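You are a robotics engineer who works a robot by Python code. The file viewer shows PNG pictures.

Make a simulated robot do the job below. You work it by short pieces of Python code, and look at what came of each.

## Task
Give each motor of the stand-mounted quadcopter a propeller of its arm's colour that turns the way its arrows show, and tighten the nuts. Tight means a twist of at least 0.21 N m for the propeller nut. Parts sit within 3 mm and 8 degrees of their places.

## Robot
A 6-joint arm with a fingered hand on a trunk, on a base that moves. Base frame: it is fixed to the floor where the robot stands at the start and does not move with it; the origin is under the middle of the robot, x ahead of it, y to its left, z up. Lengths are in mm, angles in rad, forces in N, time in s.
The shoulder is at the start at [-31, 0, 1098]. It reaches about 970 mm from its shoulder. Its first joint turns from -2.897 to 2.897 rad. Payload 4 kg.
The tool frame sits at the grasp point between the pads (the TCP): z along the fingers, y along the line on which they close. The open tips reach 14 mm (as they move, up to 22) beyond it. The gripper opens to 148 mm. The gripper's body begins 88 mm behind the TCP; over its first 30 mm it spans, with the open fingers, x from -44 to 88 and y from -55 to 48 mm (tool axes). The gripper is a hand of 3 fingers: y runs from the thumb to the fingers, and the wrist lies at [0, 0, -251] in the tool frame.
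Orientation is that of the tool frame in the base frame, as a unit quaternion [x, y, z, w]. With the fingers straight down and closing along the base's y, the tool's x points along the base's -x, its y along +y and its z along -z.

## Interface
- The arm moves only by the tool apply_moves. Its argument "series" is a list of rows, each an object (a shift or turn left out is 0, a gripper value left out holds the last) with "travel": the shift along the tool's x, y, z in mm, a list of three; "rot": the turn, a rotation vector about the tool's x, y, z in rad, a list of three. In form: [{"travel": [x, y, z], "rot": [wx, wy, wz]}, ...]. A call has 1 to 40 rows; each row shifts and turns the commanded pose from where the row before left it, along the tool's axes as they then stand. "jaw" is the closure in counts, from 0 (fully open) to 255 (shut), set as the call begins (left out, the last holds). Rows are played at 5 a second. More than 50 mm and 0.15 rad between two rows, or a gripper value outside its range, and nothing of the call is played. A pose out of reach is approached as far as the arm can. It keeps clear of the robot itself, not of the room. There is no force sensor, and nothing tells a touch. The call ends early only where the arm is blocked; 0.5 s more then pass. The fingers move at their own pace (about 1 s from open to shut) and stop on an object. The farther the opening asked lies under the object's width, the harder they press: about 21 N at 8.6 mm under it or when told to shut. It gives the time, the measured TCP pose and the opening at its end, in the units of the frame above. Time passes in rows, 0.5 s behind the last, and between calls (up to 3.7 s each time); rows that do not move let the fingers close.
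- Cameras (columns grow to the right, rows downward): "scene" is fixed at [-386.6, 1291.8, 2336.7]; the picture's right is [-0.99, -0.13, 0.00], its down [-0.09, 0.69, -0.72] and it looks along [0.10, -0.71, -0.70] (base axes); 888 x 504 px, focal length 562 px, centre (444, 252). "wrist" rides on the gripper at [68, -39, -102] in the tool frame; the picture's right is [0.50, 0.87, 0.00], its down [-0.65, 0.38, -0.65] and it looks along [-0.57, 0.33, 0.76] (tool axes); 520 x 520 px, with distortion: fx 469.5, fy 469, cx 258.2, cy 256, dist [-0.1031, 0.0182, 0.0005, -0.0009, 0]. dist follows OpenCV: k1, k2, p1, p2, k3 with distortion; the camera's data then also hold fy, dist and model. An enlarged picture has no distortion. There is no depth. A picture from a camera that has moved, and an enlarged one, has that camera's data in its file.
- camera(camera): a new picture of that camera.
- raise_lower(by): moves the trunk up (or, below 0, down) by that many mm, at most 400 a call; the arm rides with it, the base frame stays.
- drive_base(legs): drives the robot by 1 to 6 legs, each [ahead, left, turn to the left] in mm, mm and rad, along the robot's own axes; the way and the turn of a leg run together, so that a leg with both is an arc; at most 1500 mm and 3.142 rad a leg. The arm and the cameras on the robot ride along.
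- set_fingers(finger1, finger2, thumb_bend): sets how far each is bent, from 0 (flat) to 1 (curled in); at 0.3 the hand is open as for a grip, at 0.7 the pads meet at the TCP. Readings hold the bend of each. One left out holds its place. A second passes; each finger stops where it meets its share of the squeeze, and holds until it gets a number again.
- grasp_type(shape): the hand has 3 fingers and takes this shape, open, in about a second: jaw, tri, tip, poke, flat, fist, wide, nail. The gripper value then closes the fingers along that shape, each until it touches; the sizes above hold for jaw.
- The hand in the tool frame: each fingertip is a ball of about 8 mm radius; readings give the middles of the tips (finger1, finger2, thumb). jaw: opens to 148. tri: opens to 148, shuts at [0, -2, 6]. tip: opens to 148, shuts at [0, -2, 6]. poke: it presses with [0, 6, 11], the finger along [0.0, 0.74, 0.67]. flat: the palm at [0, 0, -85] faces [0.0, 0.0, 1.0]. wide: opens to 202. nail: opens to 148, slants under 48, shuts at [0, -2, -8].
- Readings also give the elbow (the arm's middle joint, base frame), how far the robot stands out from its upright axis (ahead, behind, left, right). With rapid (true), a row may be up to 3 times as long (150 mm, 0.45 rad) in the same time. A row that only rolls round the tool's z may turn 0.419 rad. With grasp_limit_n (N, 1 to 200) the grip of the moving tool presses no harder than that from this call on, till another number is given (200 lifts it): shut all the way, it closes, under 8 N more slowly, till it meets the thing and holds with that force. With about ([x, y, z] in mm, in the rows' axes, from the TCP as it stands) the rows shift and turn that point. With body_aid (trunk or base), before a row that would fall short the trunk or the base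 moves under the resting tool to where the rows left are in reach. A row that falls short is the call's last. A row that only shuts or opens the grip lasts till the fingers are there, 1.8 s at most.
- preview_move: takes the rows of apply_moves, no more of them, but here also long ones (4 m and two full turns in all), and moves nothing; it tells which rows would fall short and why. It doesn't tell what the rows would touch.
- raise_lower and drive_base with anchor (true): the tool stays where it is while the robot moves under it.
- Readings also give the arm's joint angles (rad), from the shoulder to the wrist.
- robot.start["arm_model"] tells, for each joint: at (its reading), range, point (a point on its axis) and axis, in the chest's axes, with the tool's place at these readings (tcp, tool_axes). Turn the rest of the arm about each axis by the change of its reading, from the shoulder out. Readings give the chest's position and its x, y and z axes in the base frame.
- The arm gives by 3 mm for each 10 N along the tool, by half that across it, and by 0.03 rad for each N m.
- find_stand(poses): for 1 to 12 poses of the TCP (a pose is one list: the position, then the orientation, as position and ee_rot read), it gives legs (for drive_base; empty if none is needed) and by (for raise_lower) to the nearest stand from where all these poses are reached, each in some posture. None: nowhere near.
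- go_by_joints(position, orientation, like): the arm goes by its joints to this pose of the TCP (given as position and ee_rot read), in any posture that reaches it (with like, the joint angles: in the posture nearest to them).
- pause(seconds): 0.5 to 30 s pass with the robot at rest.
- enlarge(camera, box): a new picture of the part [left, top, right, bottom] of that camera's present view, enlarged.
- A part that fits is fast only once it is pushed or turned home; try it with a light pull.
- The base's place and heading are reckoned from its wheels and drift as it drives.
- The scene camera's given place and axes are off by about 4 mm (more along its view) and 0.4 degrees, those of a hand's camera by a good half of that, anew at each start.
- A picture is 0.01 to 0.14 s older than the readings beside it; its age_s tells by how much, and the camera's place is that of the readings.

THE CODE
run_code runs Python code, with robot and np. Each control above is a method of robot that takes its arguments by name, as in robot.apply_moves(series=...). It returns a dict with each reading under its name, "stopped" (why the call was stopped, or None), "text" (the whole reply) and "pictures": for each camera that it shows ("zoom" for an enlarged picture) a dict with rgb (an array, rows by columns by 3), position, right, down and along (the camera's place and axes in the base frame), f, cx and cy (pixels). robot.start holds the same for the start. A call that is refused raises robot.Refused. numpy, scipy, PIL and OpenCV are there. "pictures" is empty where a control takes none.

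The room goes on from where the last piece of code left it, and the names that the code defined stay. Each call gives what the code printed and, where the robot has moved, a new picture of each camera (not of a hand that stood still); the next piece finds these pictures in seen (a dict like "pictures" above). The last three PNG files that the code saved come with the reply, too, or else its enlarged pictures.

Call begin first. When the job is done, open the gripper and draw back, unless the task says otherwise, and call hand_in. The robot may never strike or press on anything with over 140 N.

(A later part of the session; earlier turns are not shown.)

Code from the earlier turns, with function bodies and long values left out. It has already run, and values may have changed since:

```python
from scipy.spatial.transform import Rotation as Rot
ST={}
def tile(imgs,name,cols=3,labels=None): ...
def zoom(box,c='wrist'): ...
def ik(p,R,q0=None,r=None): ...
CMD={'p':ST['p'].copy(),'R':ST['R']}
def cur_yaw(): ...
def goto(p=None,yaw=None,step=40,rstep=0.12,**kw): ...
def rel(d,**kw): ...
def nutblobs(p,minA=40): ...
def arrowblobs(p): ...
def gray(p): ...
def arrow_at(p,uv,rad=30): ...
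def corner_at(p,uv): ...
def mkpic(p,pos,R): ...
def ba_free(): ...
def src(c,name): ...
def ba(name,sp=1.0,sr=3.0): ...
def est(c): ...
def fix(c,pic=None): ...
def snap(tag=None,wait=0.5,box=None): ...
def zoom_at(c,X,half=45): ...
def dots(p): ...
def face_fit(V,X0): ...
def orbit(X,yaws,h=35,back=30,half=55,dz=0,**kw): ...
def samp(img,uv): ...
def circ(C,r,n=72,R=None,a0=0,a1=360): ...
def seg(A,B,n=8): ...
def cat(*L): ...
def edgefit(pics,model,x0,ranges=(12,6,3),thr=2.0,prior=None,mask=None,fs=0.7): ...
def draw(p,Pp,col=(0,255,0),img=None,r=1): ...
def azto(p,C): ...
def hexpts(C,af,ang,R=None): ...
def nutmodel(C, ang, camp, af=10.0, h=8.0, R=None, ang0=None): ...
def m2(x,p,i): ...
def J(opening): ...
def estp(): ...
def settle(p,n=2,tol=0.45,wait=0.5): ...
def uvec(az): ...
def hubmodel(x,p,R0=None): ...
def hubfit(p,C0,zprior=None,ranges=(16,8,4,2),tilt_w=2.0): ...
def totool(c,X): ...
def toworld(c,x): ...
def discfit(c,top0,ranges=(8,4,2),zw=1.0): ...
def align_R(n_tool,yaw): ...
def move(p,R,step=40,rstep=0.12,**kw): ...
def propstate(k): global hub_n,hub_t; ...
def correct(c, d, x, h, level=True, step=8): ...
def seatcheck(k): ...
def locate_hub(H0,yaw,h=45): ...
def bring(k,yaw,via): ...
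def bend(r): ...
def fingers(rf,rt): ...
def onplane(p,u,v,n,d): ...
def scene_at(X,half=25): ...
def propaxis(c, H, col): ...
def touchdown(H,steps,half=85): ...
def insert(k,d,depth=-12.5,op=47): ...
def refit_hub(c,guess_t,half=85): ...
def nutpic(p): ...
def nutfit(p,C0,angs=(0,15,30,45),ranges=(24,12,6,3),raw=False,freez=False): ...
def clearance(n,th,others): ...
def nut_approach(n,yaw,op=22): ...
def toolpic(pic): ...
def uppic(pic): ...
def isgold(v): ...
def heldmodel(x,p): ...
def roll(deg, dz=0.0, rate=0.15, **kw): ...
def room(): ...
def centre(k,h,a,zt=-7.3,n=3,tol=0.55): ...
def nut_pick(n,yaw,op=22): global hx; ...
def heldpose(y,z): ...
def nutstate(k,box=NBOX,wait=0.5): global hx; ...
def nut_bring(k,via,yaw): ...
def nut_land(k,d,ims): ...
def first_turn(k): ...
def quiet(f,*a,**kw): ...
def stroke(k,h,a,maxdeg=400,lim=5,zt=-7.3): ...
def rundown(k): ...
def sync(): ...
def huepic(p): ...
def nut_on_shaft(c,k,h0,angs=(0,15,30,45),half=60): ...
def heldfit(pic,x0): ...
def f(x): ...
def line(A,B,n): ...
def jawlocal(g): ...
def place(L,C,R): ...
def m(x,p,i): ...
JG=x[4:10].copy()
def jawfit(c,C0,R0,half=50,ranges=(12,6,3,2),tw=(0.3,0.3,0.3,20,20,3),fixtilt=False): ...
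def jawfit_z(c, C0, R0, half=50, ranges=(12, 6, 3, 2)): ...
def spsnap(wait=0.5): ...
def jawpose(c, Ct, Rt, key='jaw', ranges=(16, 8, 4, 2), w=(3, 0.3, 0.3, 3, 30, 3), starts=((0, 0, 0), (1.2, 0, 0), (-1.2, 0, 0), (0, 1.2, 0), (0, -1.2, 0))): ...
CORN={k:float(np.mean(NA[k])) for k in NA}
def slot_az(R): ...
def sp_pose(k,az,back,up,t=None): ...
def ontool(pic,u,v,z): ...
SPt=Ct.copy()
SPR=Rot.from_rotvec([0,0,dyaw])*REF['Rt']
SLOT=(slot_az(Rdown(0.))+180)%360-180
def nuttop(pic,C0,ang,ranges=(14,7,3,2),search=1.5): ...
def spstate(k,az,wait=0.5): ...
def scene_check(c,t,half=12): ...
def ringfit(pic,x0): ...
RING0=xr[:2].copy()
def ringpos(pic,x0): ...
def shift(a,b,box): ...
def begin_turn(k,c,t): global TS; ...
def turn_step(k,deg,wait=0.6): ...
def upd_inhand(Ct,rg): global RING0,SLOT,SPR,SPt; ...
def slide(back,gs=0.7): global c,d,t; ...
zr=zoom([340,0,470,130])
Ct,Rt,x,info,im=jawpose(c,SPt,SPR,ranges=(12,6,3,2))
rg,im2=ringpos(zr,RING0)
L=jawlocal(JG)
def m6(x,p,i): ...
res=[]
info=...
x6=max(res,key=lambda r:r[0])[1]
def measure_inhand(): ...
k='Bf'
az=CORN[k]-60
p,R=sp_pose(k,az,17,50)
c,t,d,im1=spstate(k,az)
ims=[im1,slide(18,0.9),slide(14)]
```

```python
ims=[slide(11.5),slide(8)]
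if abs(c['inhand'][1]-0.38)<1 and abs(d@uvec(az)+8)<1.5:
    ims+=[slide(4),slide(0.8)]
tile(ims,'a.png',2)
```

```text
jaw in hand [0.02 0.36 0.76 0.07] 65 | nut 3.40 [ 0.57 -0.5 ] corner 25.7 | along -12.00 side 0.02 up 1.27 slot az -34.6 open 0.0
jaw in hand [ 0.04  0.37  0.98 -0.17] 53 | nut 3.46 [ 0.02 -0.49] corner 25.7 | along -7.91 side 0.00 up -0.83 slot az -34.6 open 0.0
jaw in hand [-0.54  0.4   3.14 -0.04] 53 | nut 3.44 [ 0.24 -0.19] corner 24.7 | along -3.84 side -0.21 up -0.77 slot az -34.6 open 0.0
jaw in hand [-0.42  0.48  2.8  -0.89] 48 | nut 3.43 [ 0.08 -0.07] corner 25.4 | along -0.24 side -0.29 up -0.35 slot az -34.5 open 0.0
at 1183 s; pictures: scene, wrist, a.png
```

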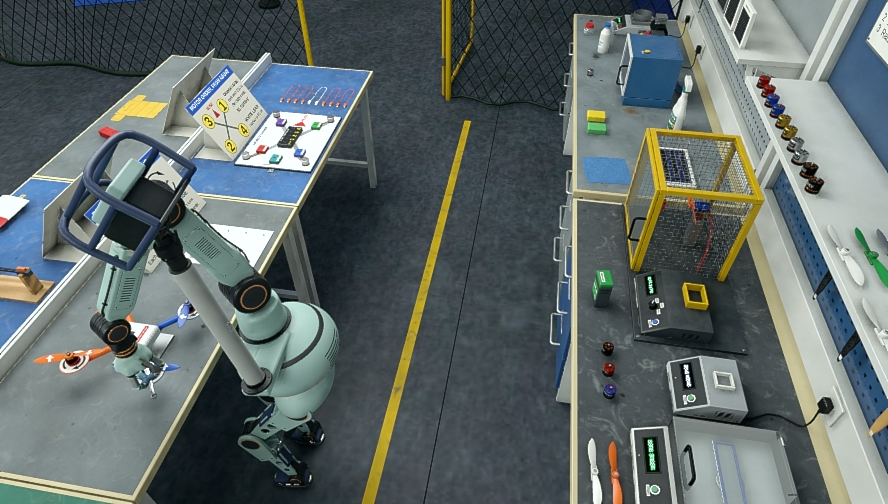

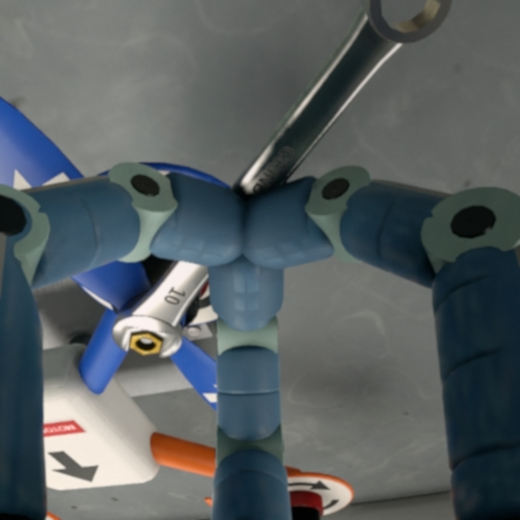

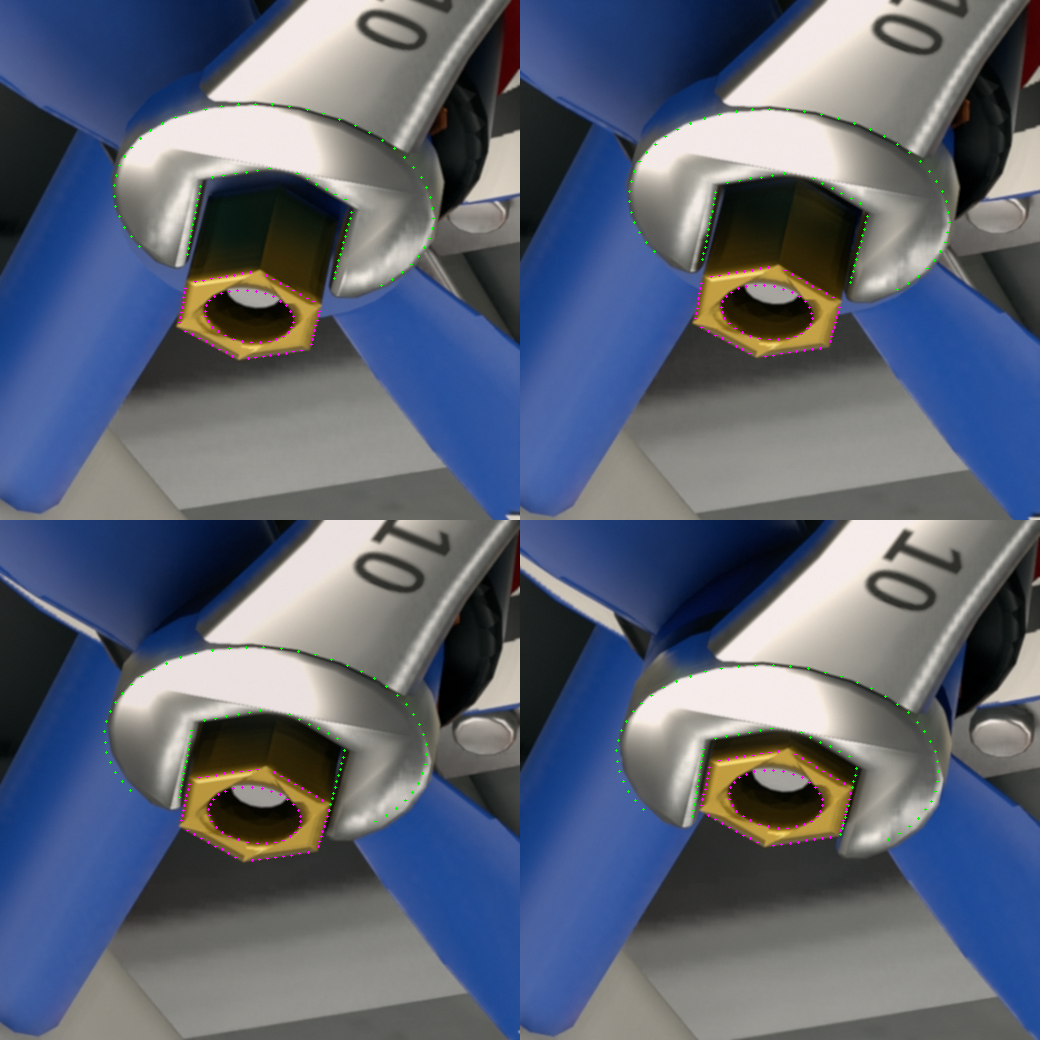

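```python
begin_turn(k,c,t)
ims=[]
for dg in(6,6,6,4,4,2.5,2.5,2,2,2):
    a,b=turn_step(k,dg);ims.append(a)
    L=TS['log'][-1]
    if L[5]<-2.9 or L[8]<-5: break
tile(ims[-6:],'a.png',3)
```

```text
th   6.0 nut   2.2 (3.32) | twist  0.04 lat  0.06 jawz  0.70 roll  0.6 | arm lag [-0.46 -0.42 -0.04] 0.13 | thumb px [-0.32 -0.35] f1 [-0.19 -0.16] | nut-jaw [0.01 0.1 ] open 0.0
th  12.0 nut   7.9 (3.35) | twist -0.62 lat  0.18 jawz  1.25 roll -0.6 | arm lag [-0.46 -1.06 -1.05] 0.15 | thumb px [-0.39 -0.48] f1 [-0.38 -0.53] | nut-jaw [-0.27  0.12] open 0.0
th  18.0 nut  13.7 (3.28) | twist -0.42 lat  0.09 jawz  1.01 roll -0.6 | arm lag [-0.44 -0.93 -0.11] 0.28 | thumb px [-0.52 -0.43] f1 [-0.93 -0.23] | nut-jaw [ 0.35 -0.2 ] open 0.0
th  22.0 nut  16.9 (3.21) | twist -0.81 lat -0.02 jawz  0.88 roll -0.1 | arm lag [-0.13 -1.25  0.05] 0.34 | thumb px [-0.57 -0.34] f1 [-1.04 -0.3 ] | nut-jaw [ 0.38 -0.05] open 0.0
th  26.0 nut  20.4 (3.06) | twist -1.18 lat -0.07 jawz  0.88 roll -0.1 | arm lag [ 0.05 -1.71 -0.68] 0.48 | thumb px [-0.82 -0.41] f1 [-1.28 -0.43] | nut-jaw [-0.33  0.14] open 0.0
th  28.5 nut  23.5 (3.06) | twist -1.08 lat -0.10 jawz  0.92 roll -0.2 | arm lag [ 0.17 -1.31 -0.58] 0.25 | thumb px [-0.94 -0.46] f1 [-1.37 -0.42] | nut-jaw [ 0.22 -0.02] open 0.0
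th  31.0 nut  25.1 (3.07) | twist -1.53 lat -0.10 jawz  0.74 roll  0.1 | arm lag [-0.17 -1.8   0.18] 0.21 | thumb px [-0.85 -0.37] f1 [-1.38 -0.59] | nut-jaw [ 0.6  -0.14] open 0.0
th  33.0 nut  21.1 (3.08) | twist -3.00 lat -0.44 jawz  0.66 roll -0.6 | arm lag [-0.41 -3.33  0.77] 0.24 | thumb px [-2.2  -0.73] f1 [-2.15 -1.17] | nut-jaw [ 1.04 -0.37] open 0.0
at 1195 s; pictures: scene, wrist, a.png
```

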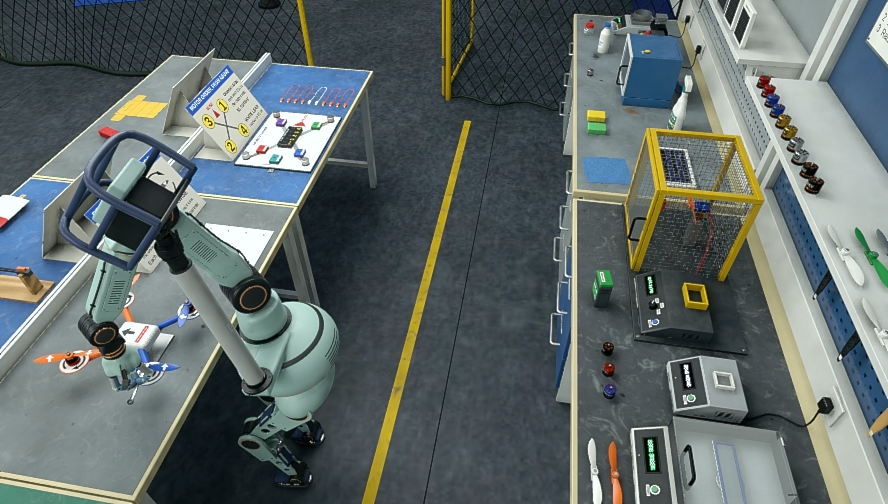

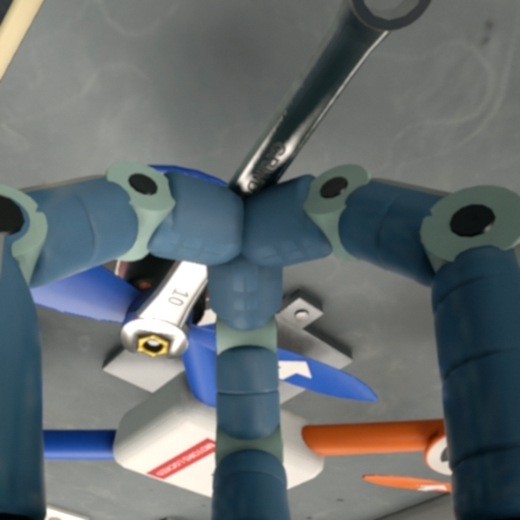

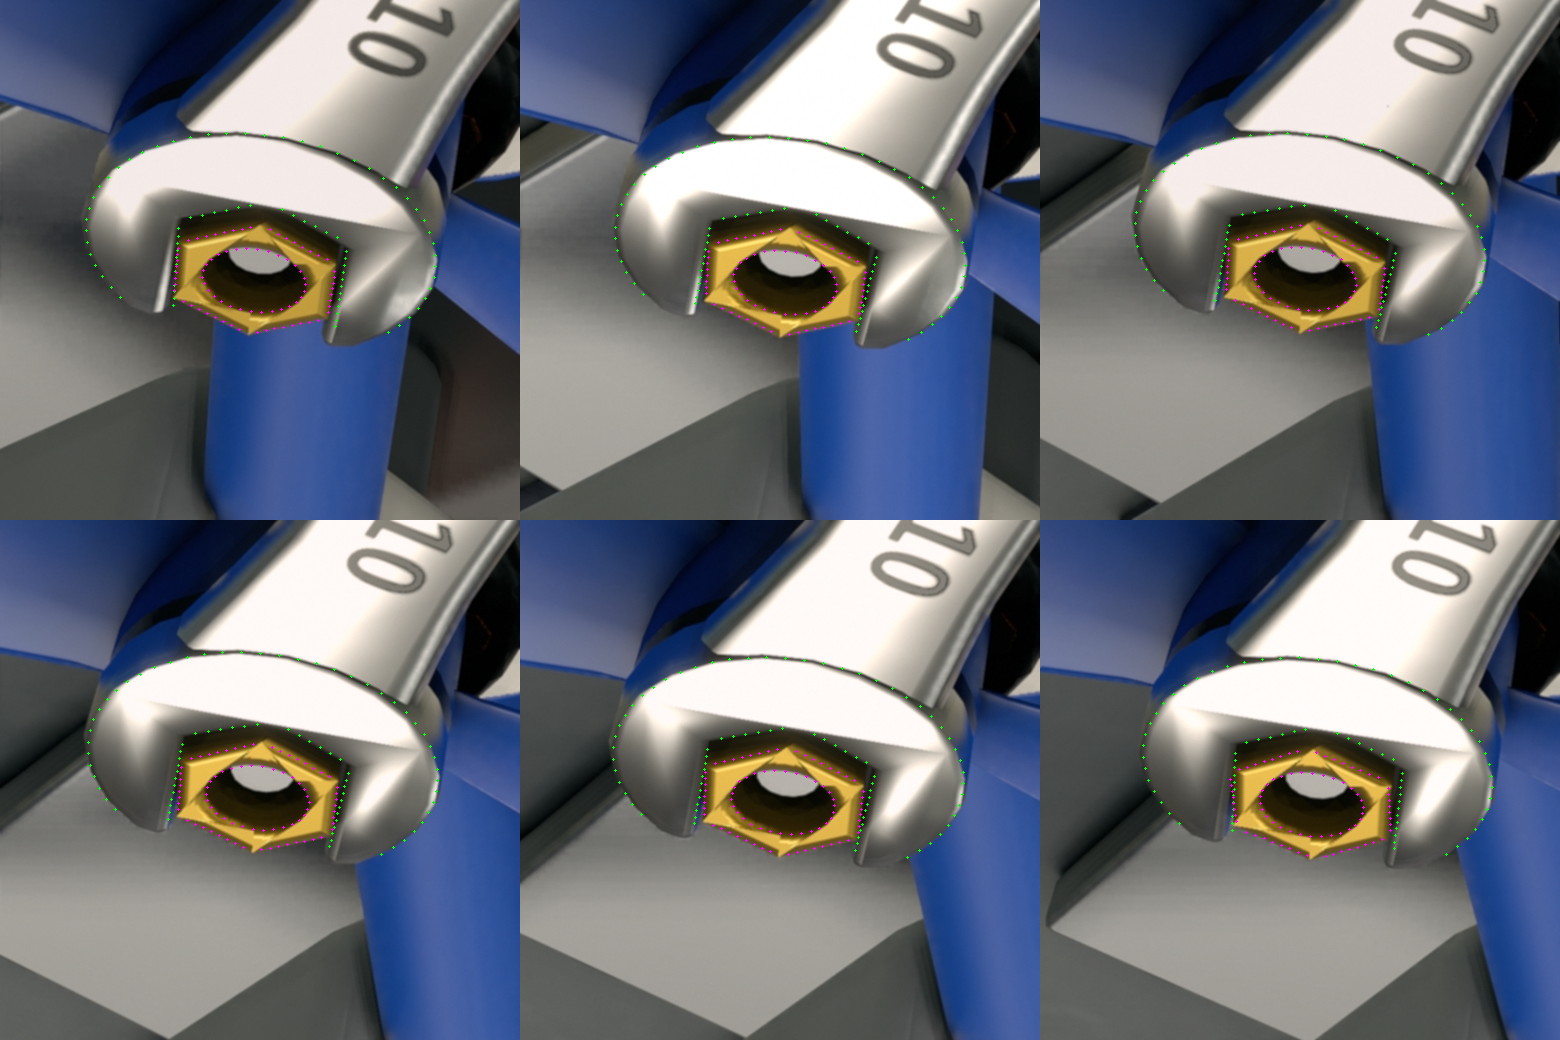

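```python
ims=[]
for dg in(1.2,-3,-2.5):
    a,b=turn_step(k,dg);ims.append(a)
tile(ims,'a.png',3)
```

```text
th  34.2 nut  26.9 (3.09) | twist -3.69 lat -0.70 jawz  0.99 roll -0.2 | arm lag [-0.17 -3.96 -0.12] 0.57 | thumb px [-3.18 -1.21] f1 [-2.75 -1.48] | nut-jaw [ 0.52 -0.07] open 0.0
th  31.2 nut  26.2 (3.02) | twist -1.82 lat -0.96 jawz  0.81 roll -0.3 | arm lag [ 0.01 -1.37 -0.06] 0.10 | thumb px [-2.56 -1.08] f1 [-2.66 -1.03] | nut-jaw [ 0.27 -0.14] open 0.0
th  28.7 nut  25.3 (3.04) | twist -0.11 lat -0.71 jawz  0.60 roll -0.3 | arm lag [-0.28 -0.06  0.52] 0.19 | thumb px [-0.79 -0.53] f1 [-1.74 -0.18] | nut-jaw [ 0.6  -0.26] open 0.0
at 1199 s; pictures: scene, wrist, a.png
```

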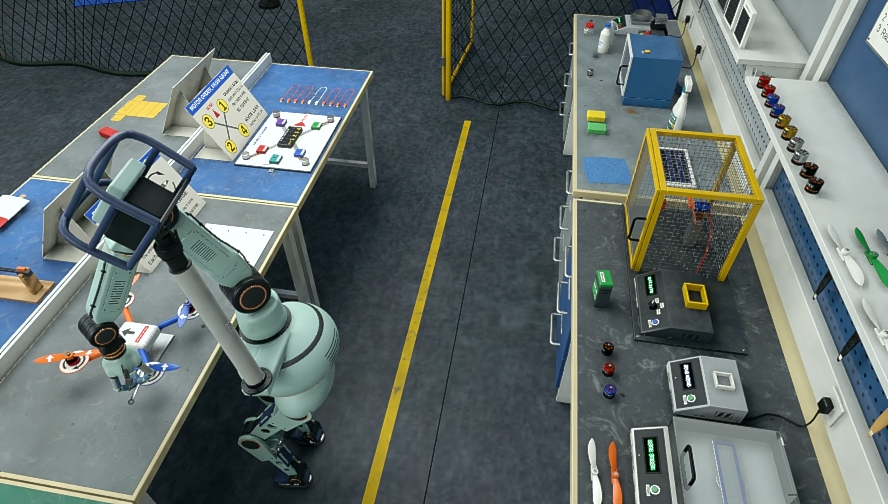

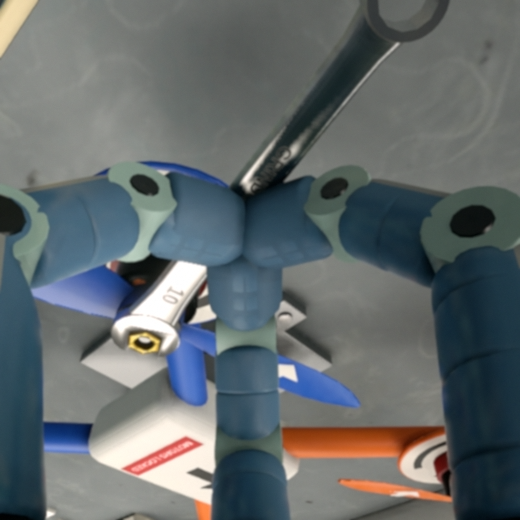

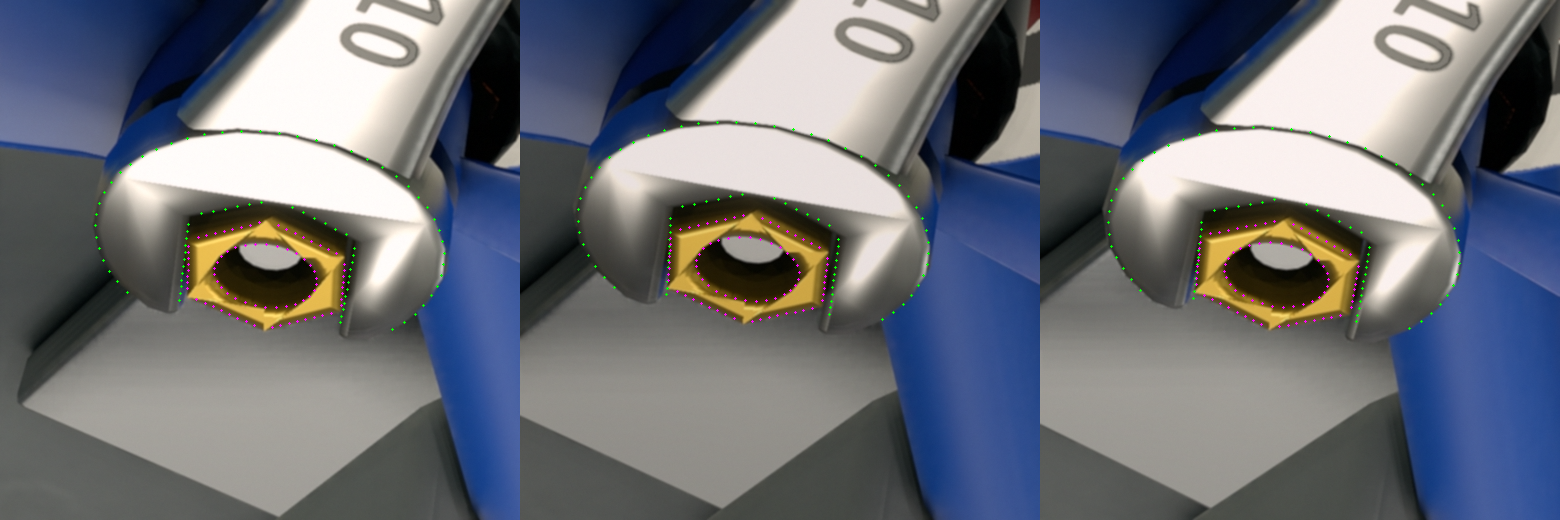

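```python
CORN['Bf']=(25.4-26)%60
az=CORN['Bf']-120
rel(-3*uvec(az),step=1.5)
rel(-5*uvec(az),step=1.5)
c,t,d,im1=spstate(k,az)
rel(-10*uvec(az),step=2)
c,t,d,im2=spstate(k,az)
rel([0,0,8],step=4);rel([0,0,50],step=12)
Ct,rg,ims=measure_inhand()
tile([im1,im2]+ims,'a.png',2)
```

```text
jaw in hand [-0.47  0.39 -0.18  0.37] 57 | nut 3.38 [-0.6  -0.06] corner 59.2 | along -7.89 side 0.29 up 0.88 slot az -63.0 open 0.0
jaw in hand [-0.72  0.38 -0.38  0.64] 60 | nut 3.59 [-0.79 -0.71] corner 59.7 | along -17.97 side 0.18 up 0.51 slot az -63.1 open 0.0
in hand [ 0.18 -0.78  0.3 ] [-0.22 -1.92] 43 ring [-0.19  0.17] 0.0 [[4.9, 0.7, -8.0], [-5.9, -0.1, -8.2], [-0.7, -9.7, -8.8]]
at 1206 s; pictures: scene, wrist, a.png
```

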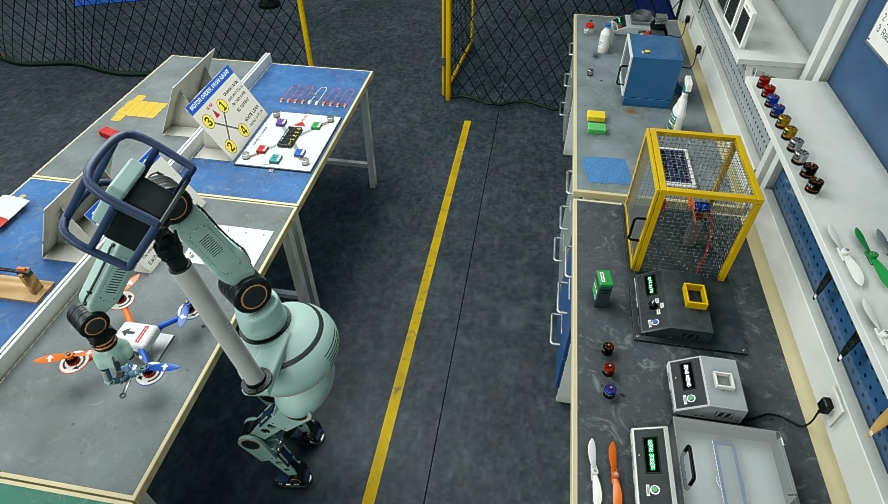

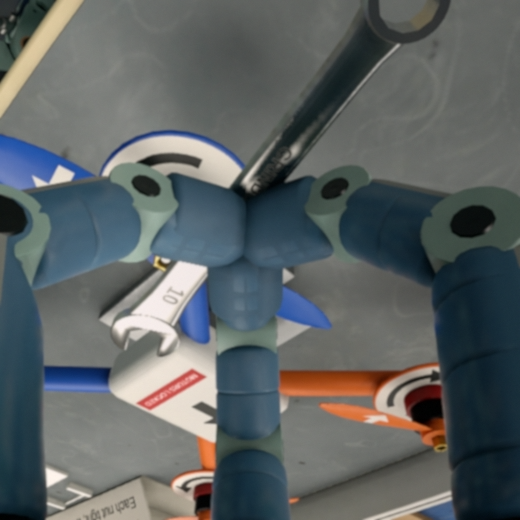

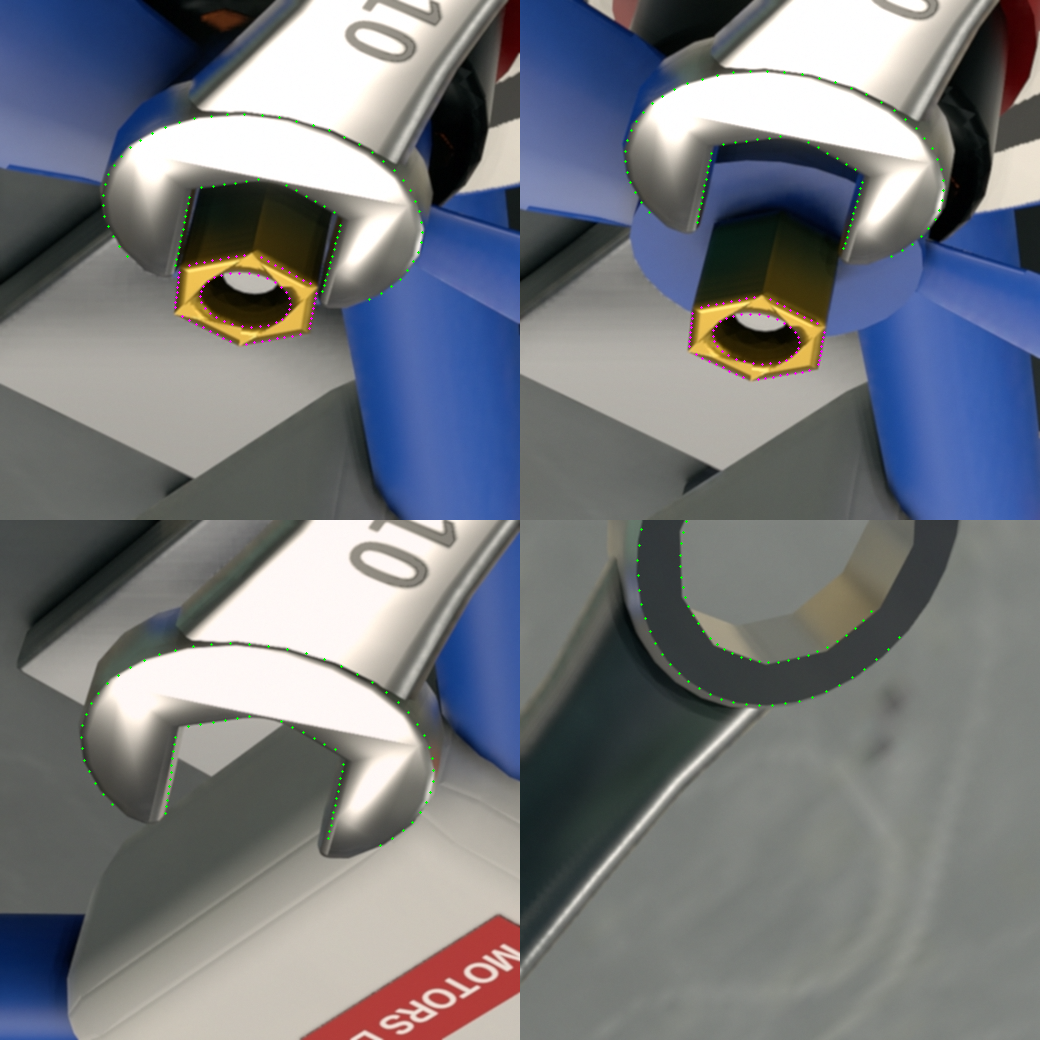

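```python
upd_inhand(SPt+np.array([0,-0.72,0.38]),rg)
k='Bn';print(cur_yaw(),ST['r']['joint angles'])
for az in(-7,-67,-127,-187):
    q=np.array(ST['r']['joint angles']);out=[]
    q[6]+=np.radians(cur_yaw()-(az-SLOT))-0.9
    for a,back,up in((az,18,55),(az,18,0),(az,0,0),(az-18,0,0),(az-36,0,0),(az-30,18,0)):
        p,R=sp_pose(k,a,back,up);q,e=ik(p,R,q);out.append(np.round(np.r_[q[[0,1,3,5,6]],e],2))
    print(az);print(np.array(out))
print([j['range'] for j in robot.start['arm_model']['joints']] if 'joints' in robot.start['arm_model'] else robot.start['arm_model'])
```

```text
twist 0.416160617133845 SLOT 12.690490997671908 [-56.11  -9.2   -2.37]
-76.34992797947737 [-0.881, 0.058, 0.0, 2.164, -0.164, 0.833, 0.756]
-7
[[ 0.1  -0.48  2.68  0.79 -1.33  0.  ]
 [ 0.09 -0.3   2.76  0.52 -1.34  0.  ]
 [ 0.1  -0.25  2.72  0.52 -1.34  0.  ]
 [ 0.02 -0.22  2.69  0.52 -0.93  0.  ]
 [-0.02 -0.19  2.65  0.53 -0.56  0.  ]
 [-0.07 -0.24  2.7   0.52 -0.61  0.  ]]
-67
[[-0.12 -0.29  2.53  0.76 -0.03  0.  ]
 [-0.12 -0.14  2.6   0.53 -0.03  0.  ]
 [-0.04 -0.13  2.58  0.53 -0.12  0.  ]
 [-0.03 -0.09  2.53  0.54  0.18  0.  ]
 [ 0.   -0.06  2.49  0.56  0.46  0.  ]
 [-0.08 -0.06  2.49  0.55  0.45  0.  ]]
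-127
[[ 0.01 -0.13  2.35  0.77  0.86  0.  ]
 [ 0.01 -0.    2.41  0.58  0.86  0.  ]
 [ 0.06 -0.02  2.44  0.57  0.8   0.  ]
 [ 0.12 -0.01  2.42  0.58  1.05  0.  ]
 [ 0.18  0.    2.41  0.58  1.29  0.  ]
 [ 0.13  0.03  2.36  0.59  1.25  0.  ]]
-187
[[ 0.26 -0.08  2.3   0.78  1.63  0.  ]
 [ 0.25  0.04  2.36  0.59  1.62  0.  ]
 [ 0.26  0.    2.41  0.58  1.61  0.  ]
 [ 0.31 -0.01  2.44  0.57  1.86  0.  ]
 [ 0.36 -0.03  2.47  0.56  2.11  0.  ]
 [ 0.36  0.01  2.41  0.58  2.    0.  ]]
{'at': [0.51156, 0.1487, 0.0, 1.46224, 0.07697, 1.39557, -2.09073], 'range': [[-2.86234, 2.86234], [-1.46608, 2.05949], [0.0, 0.0], [0.03491, 2.56563], [-2.86234, 2.86234], [-2.00713, 2.00713], [-3.00197, 3.00197]], 'point': [[30.0, 0.0, -167.5], [30.0, 0.0, 0.0], [44.5, -8.1, 111.1], [111.2, -45.6, 364.6], [208.9, -100.4, 398.2], [413.6, -215.3, 388.8], [424.4, -215.3, 319.6]], 'axis': [[0.0, 0.0, -1.0], [0.4895, 0.872, 0.0], [0.0, 0.0, 0.0], [0.4895, 0.872, 0.0], [0.8713, -0.4891, -0.0401], [0.4907, 0.8679, 0.0768], [0.1546, 0.0, -0.988]], 'slides': [False, False, False, False, False, False, False], 'tcp': [452.4, -215.3, 141.1], 'tool_axes': [[-0.988, -0.0001, -0.1546], [-0.0001, 1.0, 0.0], [0.1546, 0.0, -0.988]]}
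at 1206 s; pictures: none, as the robot has not moved
```

```python
sync();az=CORN[k]-240
p,R=sp_pose(k,az,17,50);print(p,az-SLOT)
goto([CMD['p'][0],CMD['p'][1],1005],step=10)
goto([700,370,1005],-135,step=20,rstep=0.07)
goto([p[0],p[1],1005],az-SLOT,step=20,rstep=0.07);goto(p,az-SLOT,step=10);robot.pause(seconds=0.5);sync()
c,t,d,im1=spstate(k,az)
tile([im1,c['pic']['rgb']],'a.png',3);print(ST['r']['joint angles'],ST['r']['fingertips'])
```

```text
[681.18 183.69 993.33] -199.6904909976719
jaw in hand [-0.27 -0.06 -0.58 -0.48] 61 | nut 1.65 [-0.02 -0.74] corner 53.4 | along -16.64 side -1.57 up 48.96 slot az 173.0 open 0.0
[0.26, -0.077, 0.0, 2.313, 0.068, 0.757, 1.618] [[4.9, 0.7, -8.0], [-5.9, -0.1, -8.2], [-0.7, -9.7, -8.8]]
at 1215 s; pictures: scene, wrist, a.png
```

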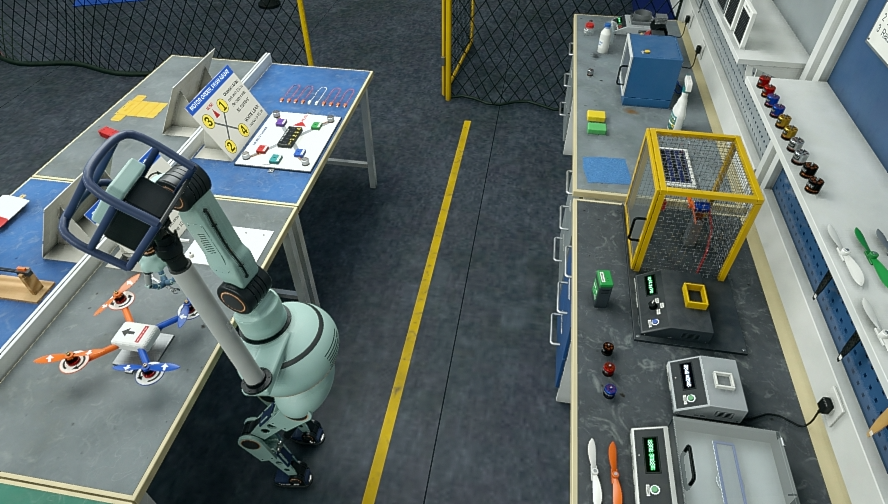

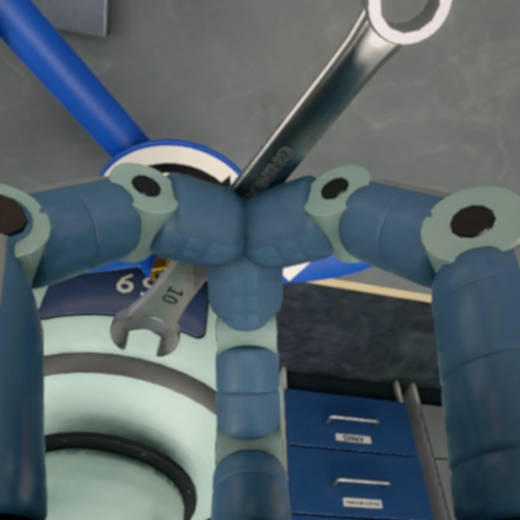

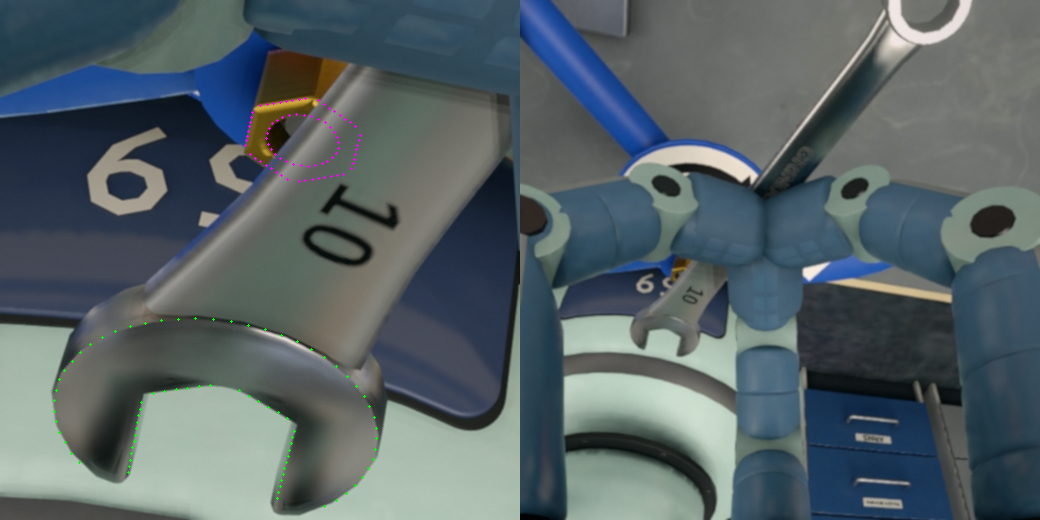

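```python
move(*sp_pose(k,az,18,5),step=4)
c,t,d,im1=spstate(k,az)
ims=[im1,slide(18,0.9),slide(14)]
tile(ims,'a.png',3)
```

```text
jaw in hand [-0.39 -0.13 -0.73  0.71] 70 | nut 3.19 [-0.1  -0.65] corner 52.8 | along -18.51 side -0.91 up 4.68 slot az 173.0 open 0.0
jaw in hand [-0.4  -0.14 -0.73  0.58] 66 | nut 3.30 [-0.32 -0.88] corner 53.1 | along -19.23 side -0.93 up 0.99 slot az 173.0 open 0.0
jaw in hand [-0.41 -0.14 -0.73  0.61] 67 | nut 3.29 [-0.13 -0.58] corner 52.9 | along -13.63 side 0.42 up 0.45 slot az 173.0 open 0.0
at 1221 s; pictures: scene, wrist, a.png
```

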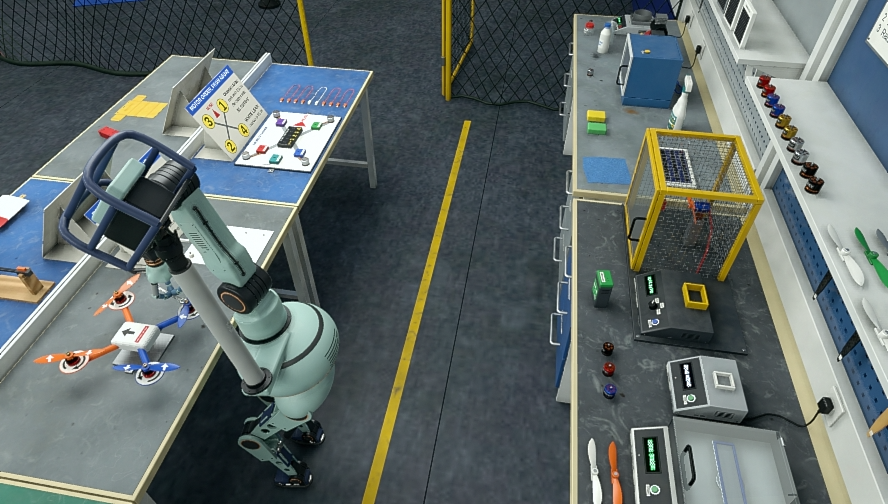

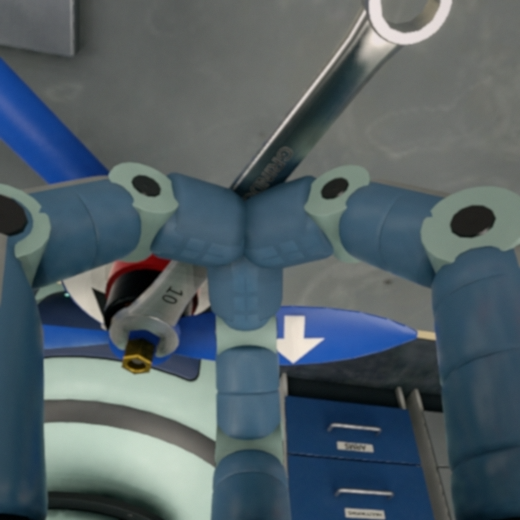

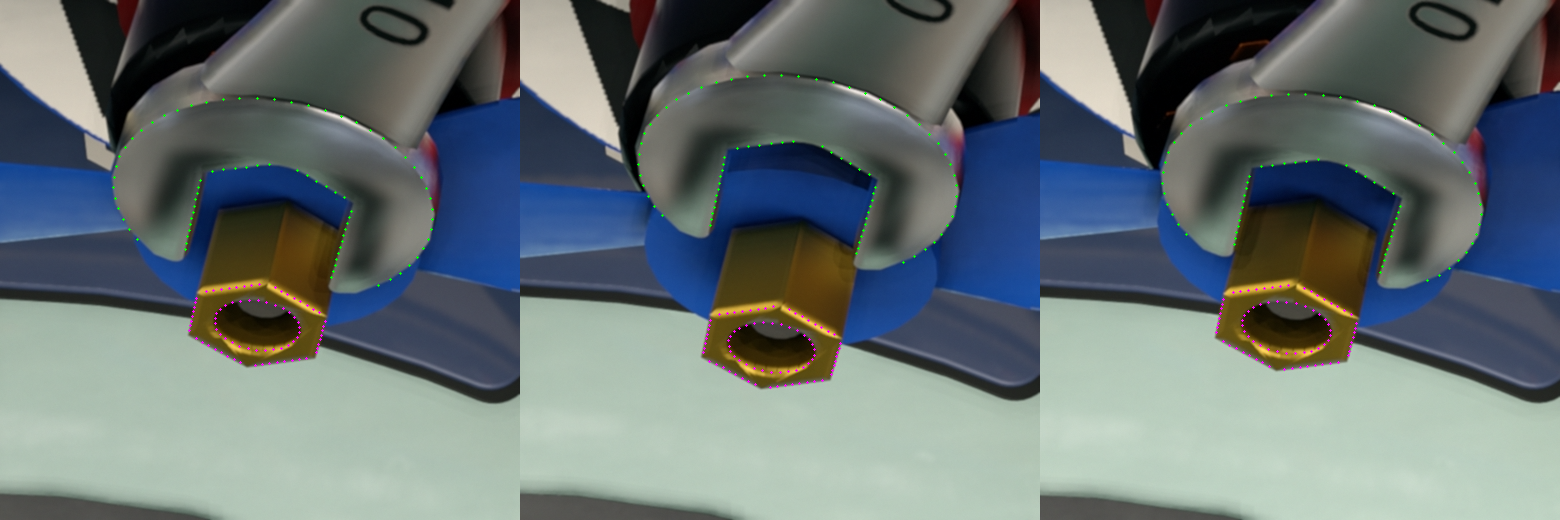

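```python
ims=[slide(11.5),slide(8)]
if abs(c['inhand'][1]+0.14)<1 and abs(d@uvec(az)+8)<1.5:
    ims+=[slide(4),slide(0.8)]
tile(ims,'a.png',2)
```

```text
jaw in hand [-0.4  -0.14 -0.73  0.59] 68 | nut 3.24 [ 0.22 -0.65] corner 52.7 | along -11.21 side -0.05 up 0.15 slot az 173.0 open 0.0
jaw in hand [-0.12 -0.15 -0.66  0.11] 64 | nut 3.24 [-0.16 -0.8 ] corner 52.5 | along -7.77 side -0.07 up -0.07 slot az 173.0 open 0.0
jaw in hand [-0.16 -0.14 -0.62  0.56] 60 | nut 3.10 [-0.82 -0.76] corner 51.5 | along -4.17 side -0.15 up -0.17 slot az 173.0 open 0.0
jaw in hand [ 0.19 -0.11 -0.53 -0.07] 62 | nut 2.98 [-0.37 -0.63] corner 49.8 | along -1.23 side -0.10 up -0.59 slot az 173.0 open 0.0
at 1226 s; pictures: scene, wrist, a.png
```

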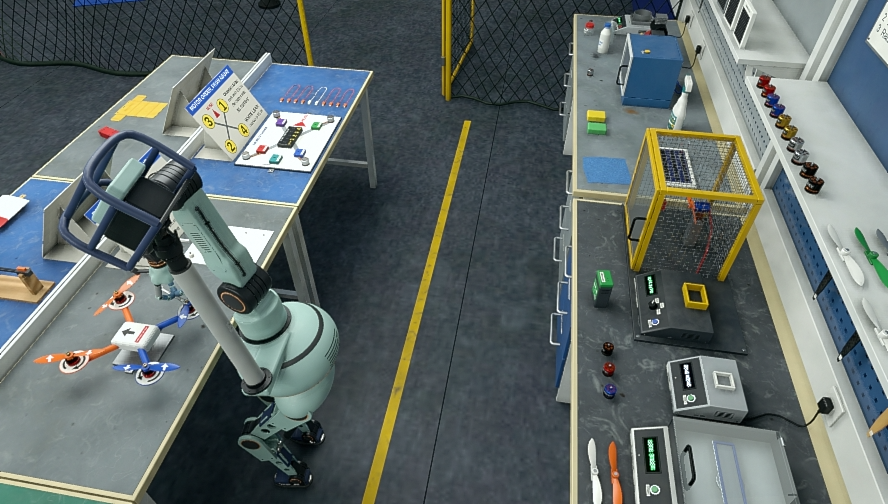

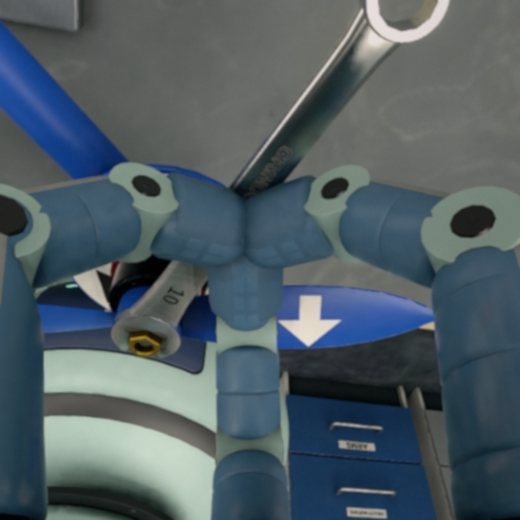

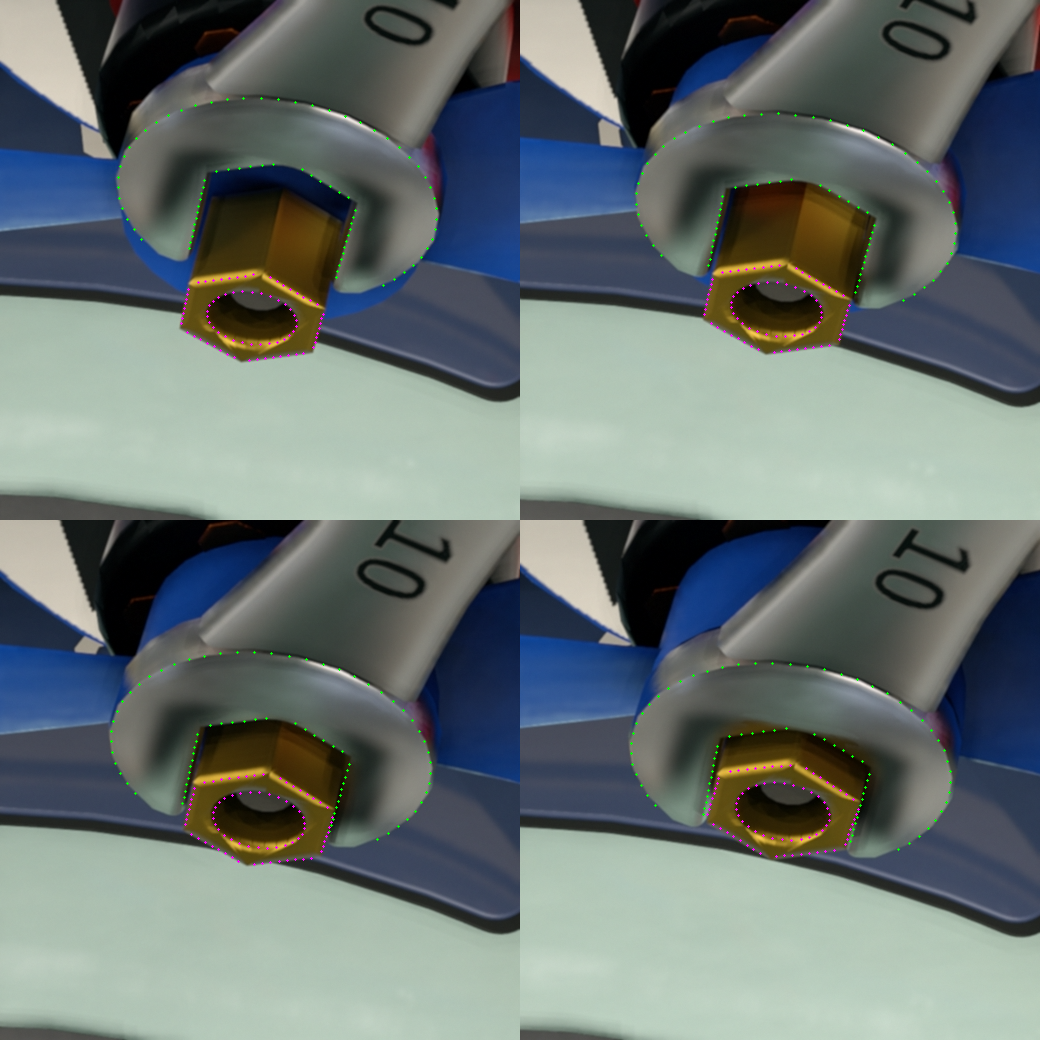

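```python
t_keep=t.copy()
im=slide(0.6)
if np.linalg.norm(t-t_keep)>0.9: t=t_keep
begin_turn(k,c,t)
ims=[]
for dg in(6,6,6,4,4,2.5,2.5,2,2,2):
    a,b=turn_step(k,dg);ims.append(a)
    L=TS['log'][-1]
    if L[5]<-2.9 or L[8]<-5: break
tile(ims[-6:],'a.png',3)
```

```text
jaw in hand [-0.14 -0.12 -0.64  0.49] 63 | nut 3.00 [-0.35 -0.79] corner 51.9 | along -0.57 side -0.05 up -0.85 slot az 173.0 open 0.0
th   6.0 nut   4.2 (2.89) | twist  0.12 lat -0.09 jawz  0.16 roll -0.7 | arm lag [-0.08  0.23 -0.8 ] 0.14 | thumb px [-0.12 -0.18] f1 [-0.16  0.01] | nut-jaw [-0.55  0.22] open 0.0
th  12.0 nut   9.8 (2.84) | twist -0.57 lat -0.20 jawz  0.41 roll -0.7 | arm lag [-0.14 -0.51 -1.19] -0.14 | thumb px [-0.15 -0.16] f1 [-0.27 -0.43] | nut-jaw [-0.47  0.19] open 0.0
th  18.0 nut  12.6 (2.85) | twist -0.75 lat -0.33 jawz  0.24 roll -0.8 | arm lag [ 0.45 -0.9  -1.92] 0.05 | thumb px [-0.33 -0.26] f1 [-0.45 -0.47] | nut-jaw [-1.15  0.16] open 0.0
th  22.0 nut  17.2 (2.89) | twist -1.78 lat -0.40 jawz  0.21 roll -0.9 | arm lag [ 0.41 -1.76 -1.67] -0.11 | thumb px [-0.43 -0.29] f1 [-0.57 -0.66] | nut-jaw [-0.64  0.12] open 0.0
th  26.0 nut  20.8 (2.87) | twist -1.36 lat -0.51 jawz  0.19 roll -0.8 | arm lag [ 0.54 -1.46 -1.47] 0.23 | thumb px [-0.63 -0.37] f1 [-0.76 -0.56] | nut-jaw [-0.53  0.07] open 0.0
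th  28.5 nut  22.1 (2.85) | twist -1.77 lat -0.58 jawz  0.35 roll -1.1 | arm lag [ 0.07 -1.61 -1.22] -0.11 | thumb px [-0.74 -0.43] f1 [-0.88 -0.67] | nut-jaw [-0.41 -0.02] open 0.0
th  31.0 nut  23.9 (2.78) | twist -2.06 lat -0.64 jawz  0.16 roll -1.1 | arm lag [ 0.34 -2.02 -1.93] 0.04 | thumb px [-0.82 -0.4 ] f1 [-0.93 -0.74] | nut-jaw [-1.3   0.16] open 0.0
th  33.0 nut  26.1 (2.82) | twist -2.62 lat -0.65 jawz  0.16 roll -1.0 | arm lag [ 0.43 -2.37 -1.42] -0.18 | thumb px [-0.74 -0.38] f1 [-0.9  -0.82] | nut-jaw [-0.82  0.1 ] open 0.0
th  35.0 nut  26.1 (2.84) | twist -3.99 lat -0.92 jawz -0.01 roll -1.0 | arm lag [-0.24 -3.25 -1.24] -0.18 | thumb px [-1.29 -0.62] f1 [-1.14 -1.  ] | nut-jaw [-0.72  0.09] open 0.0
at 1240 s; pictures: scene, wrist, a.png
```

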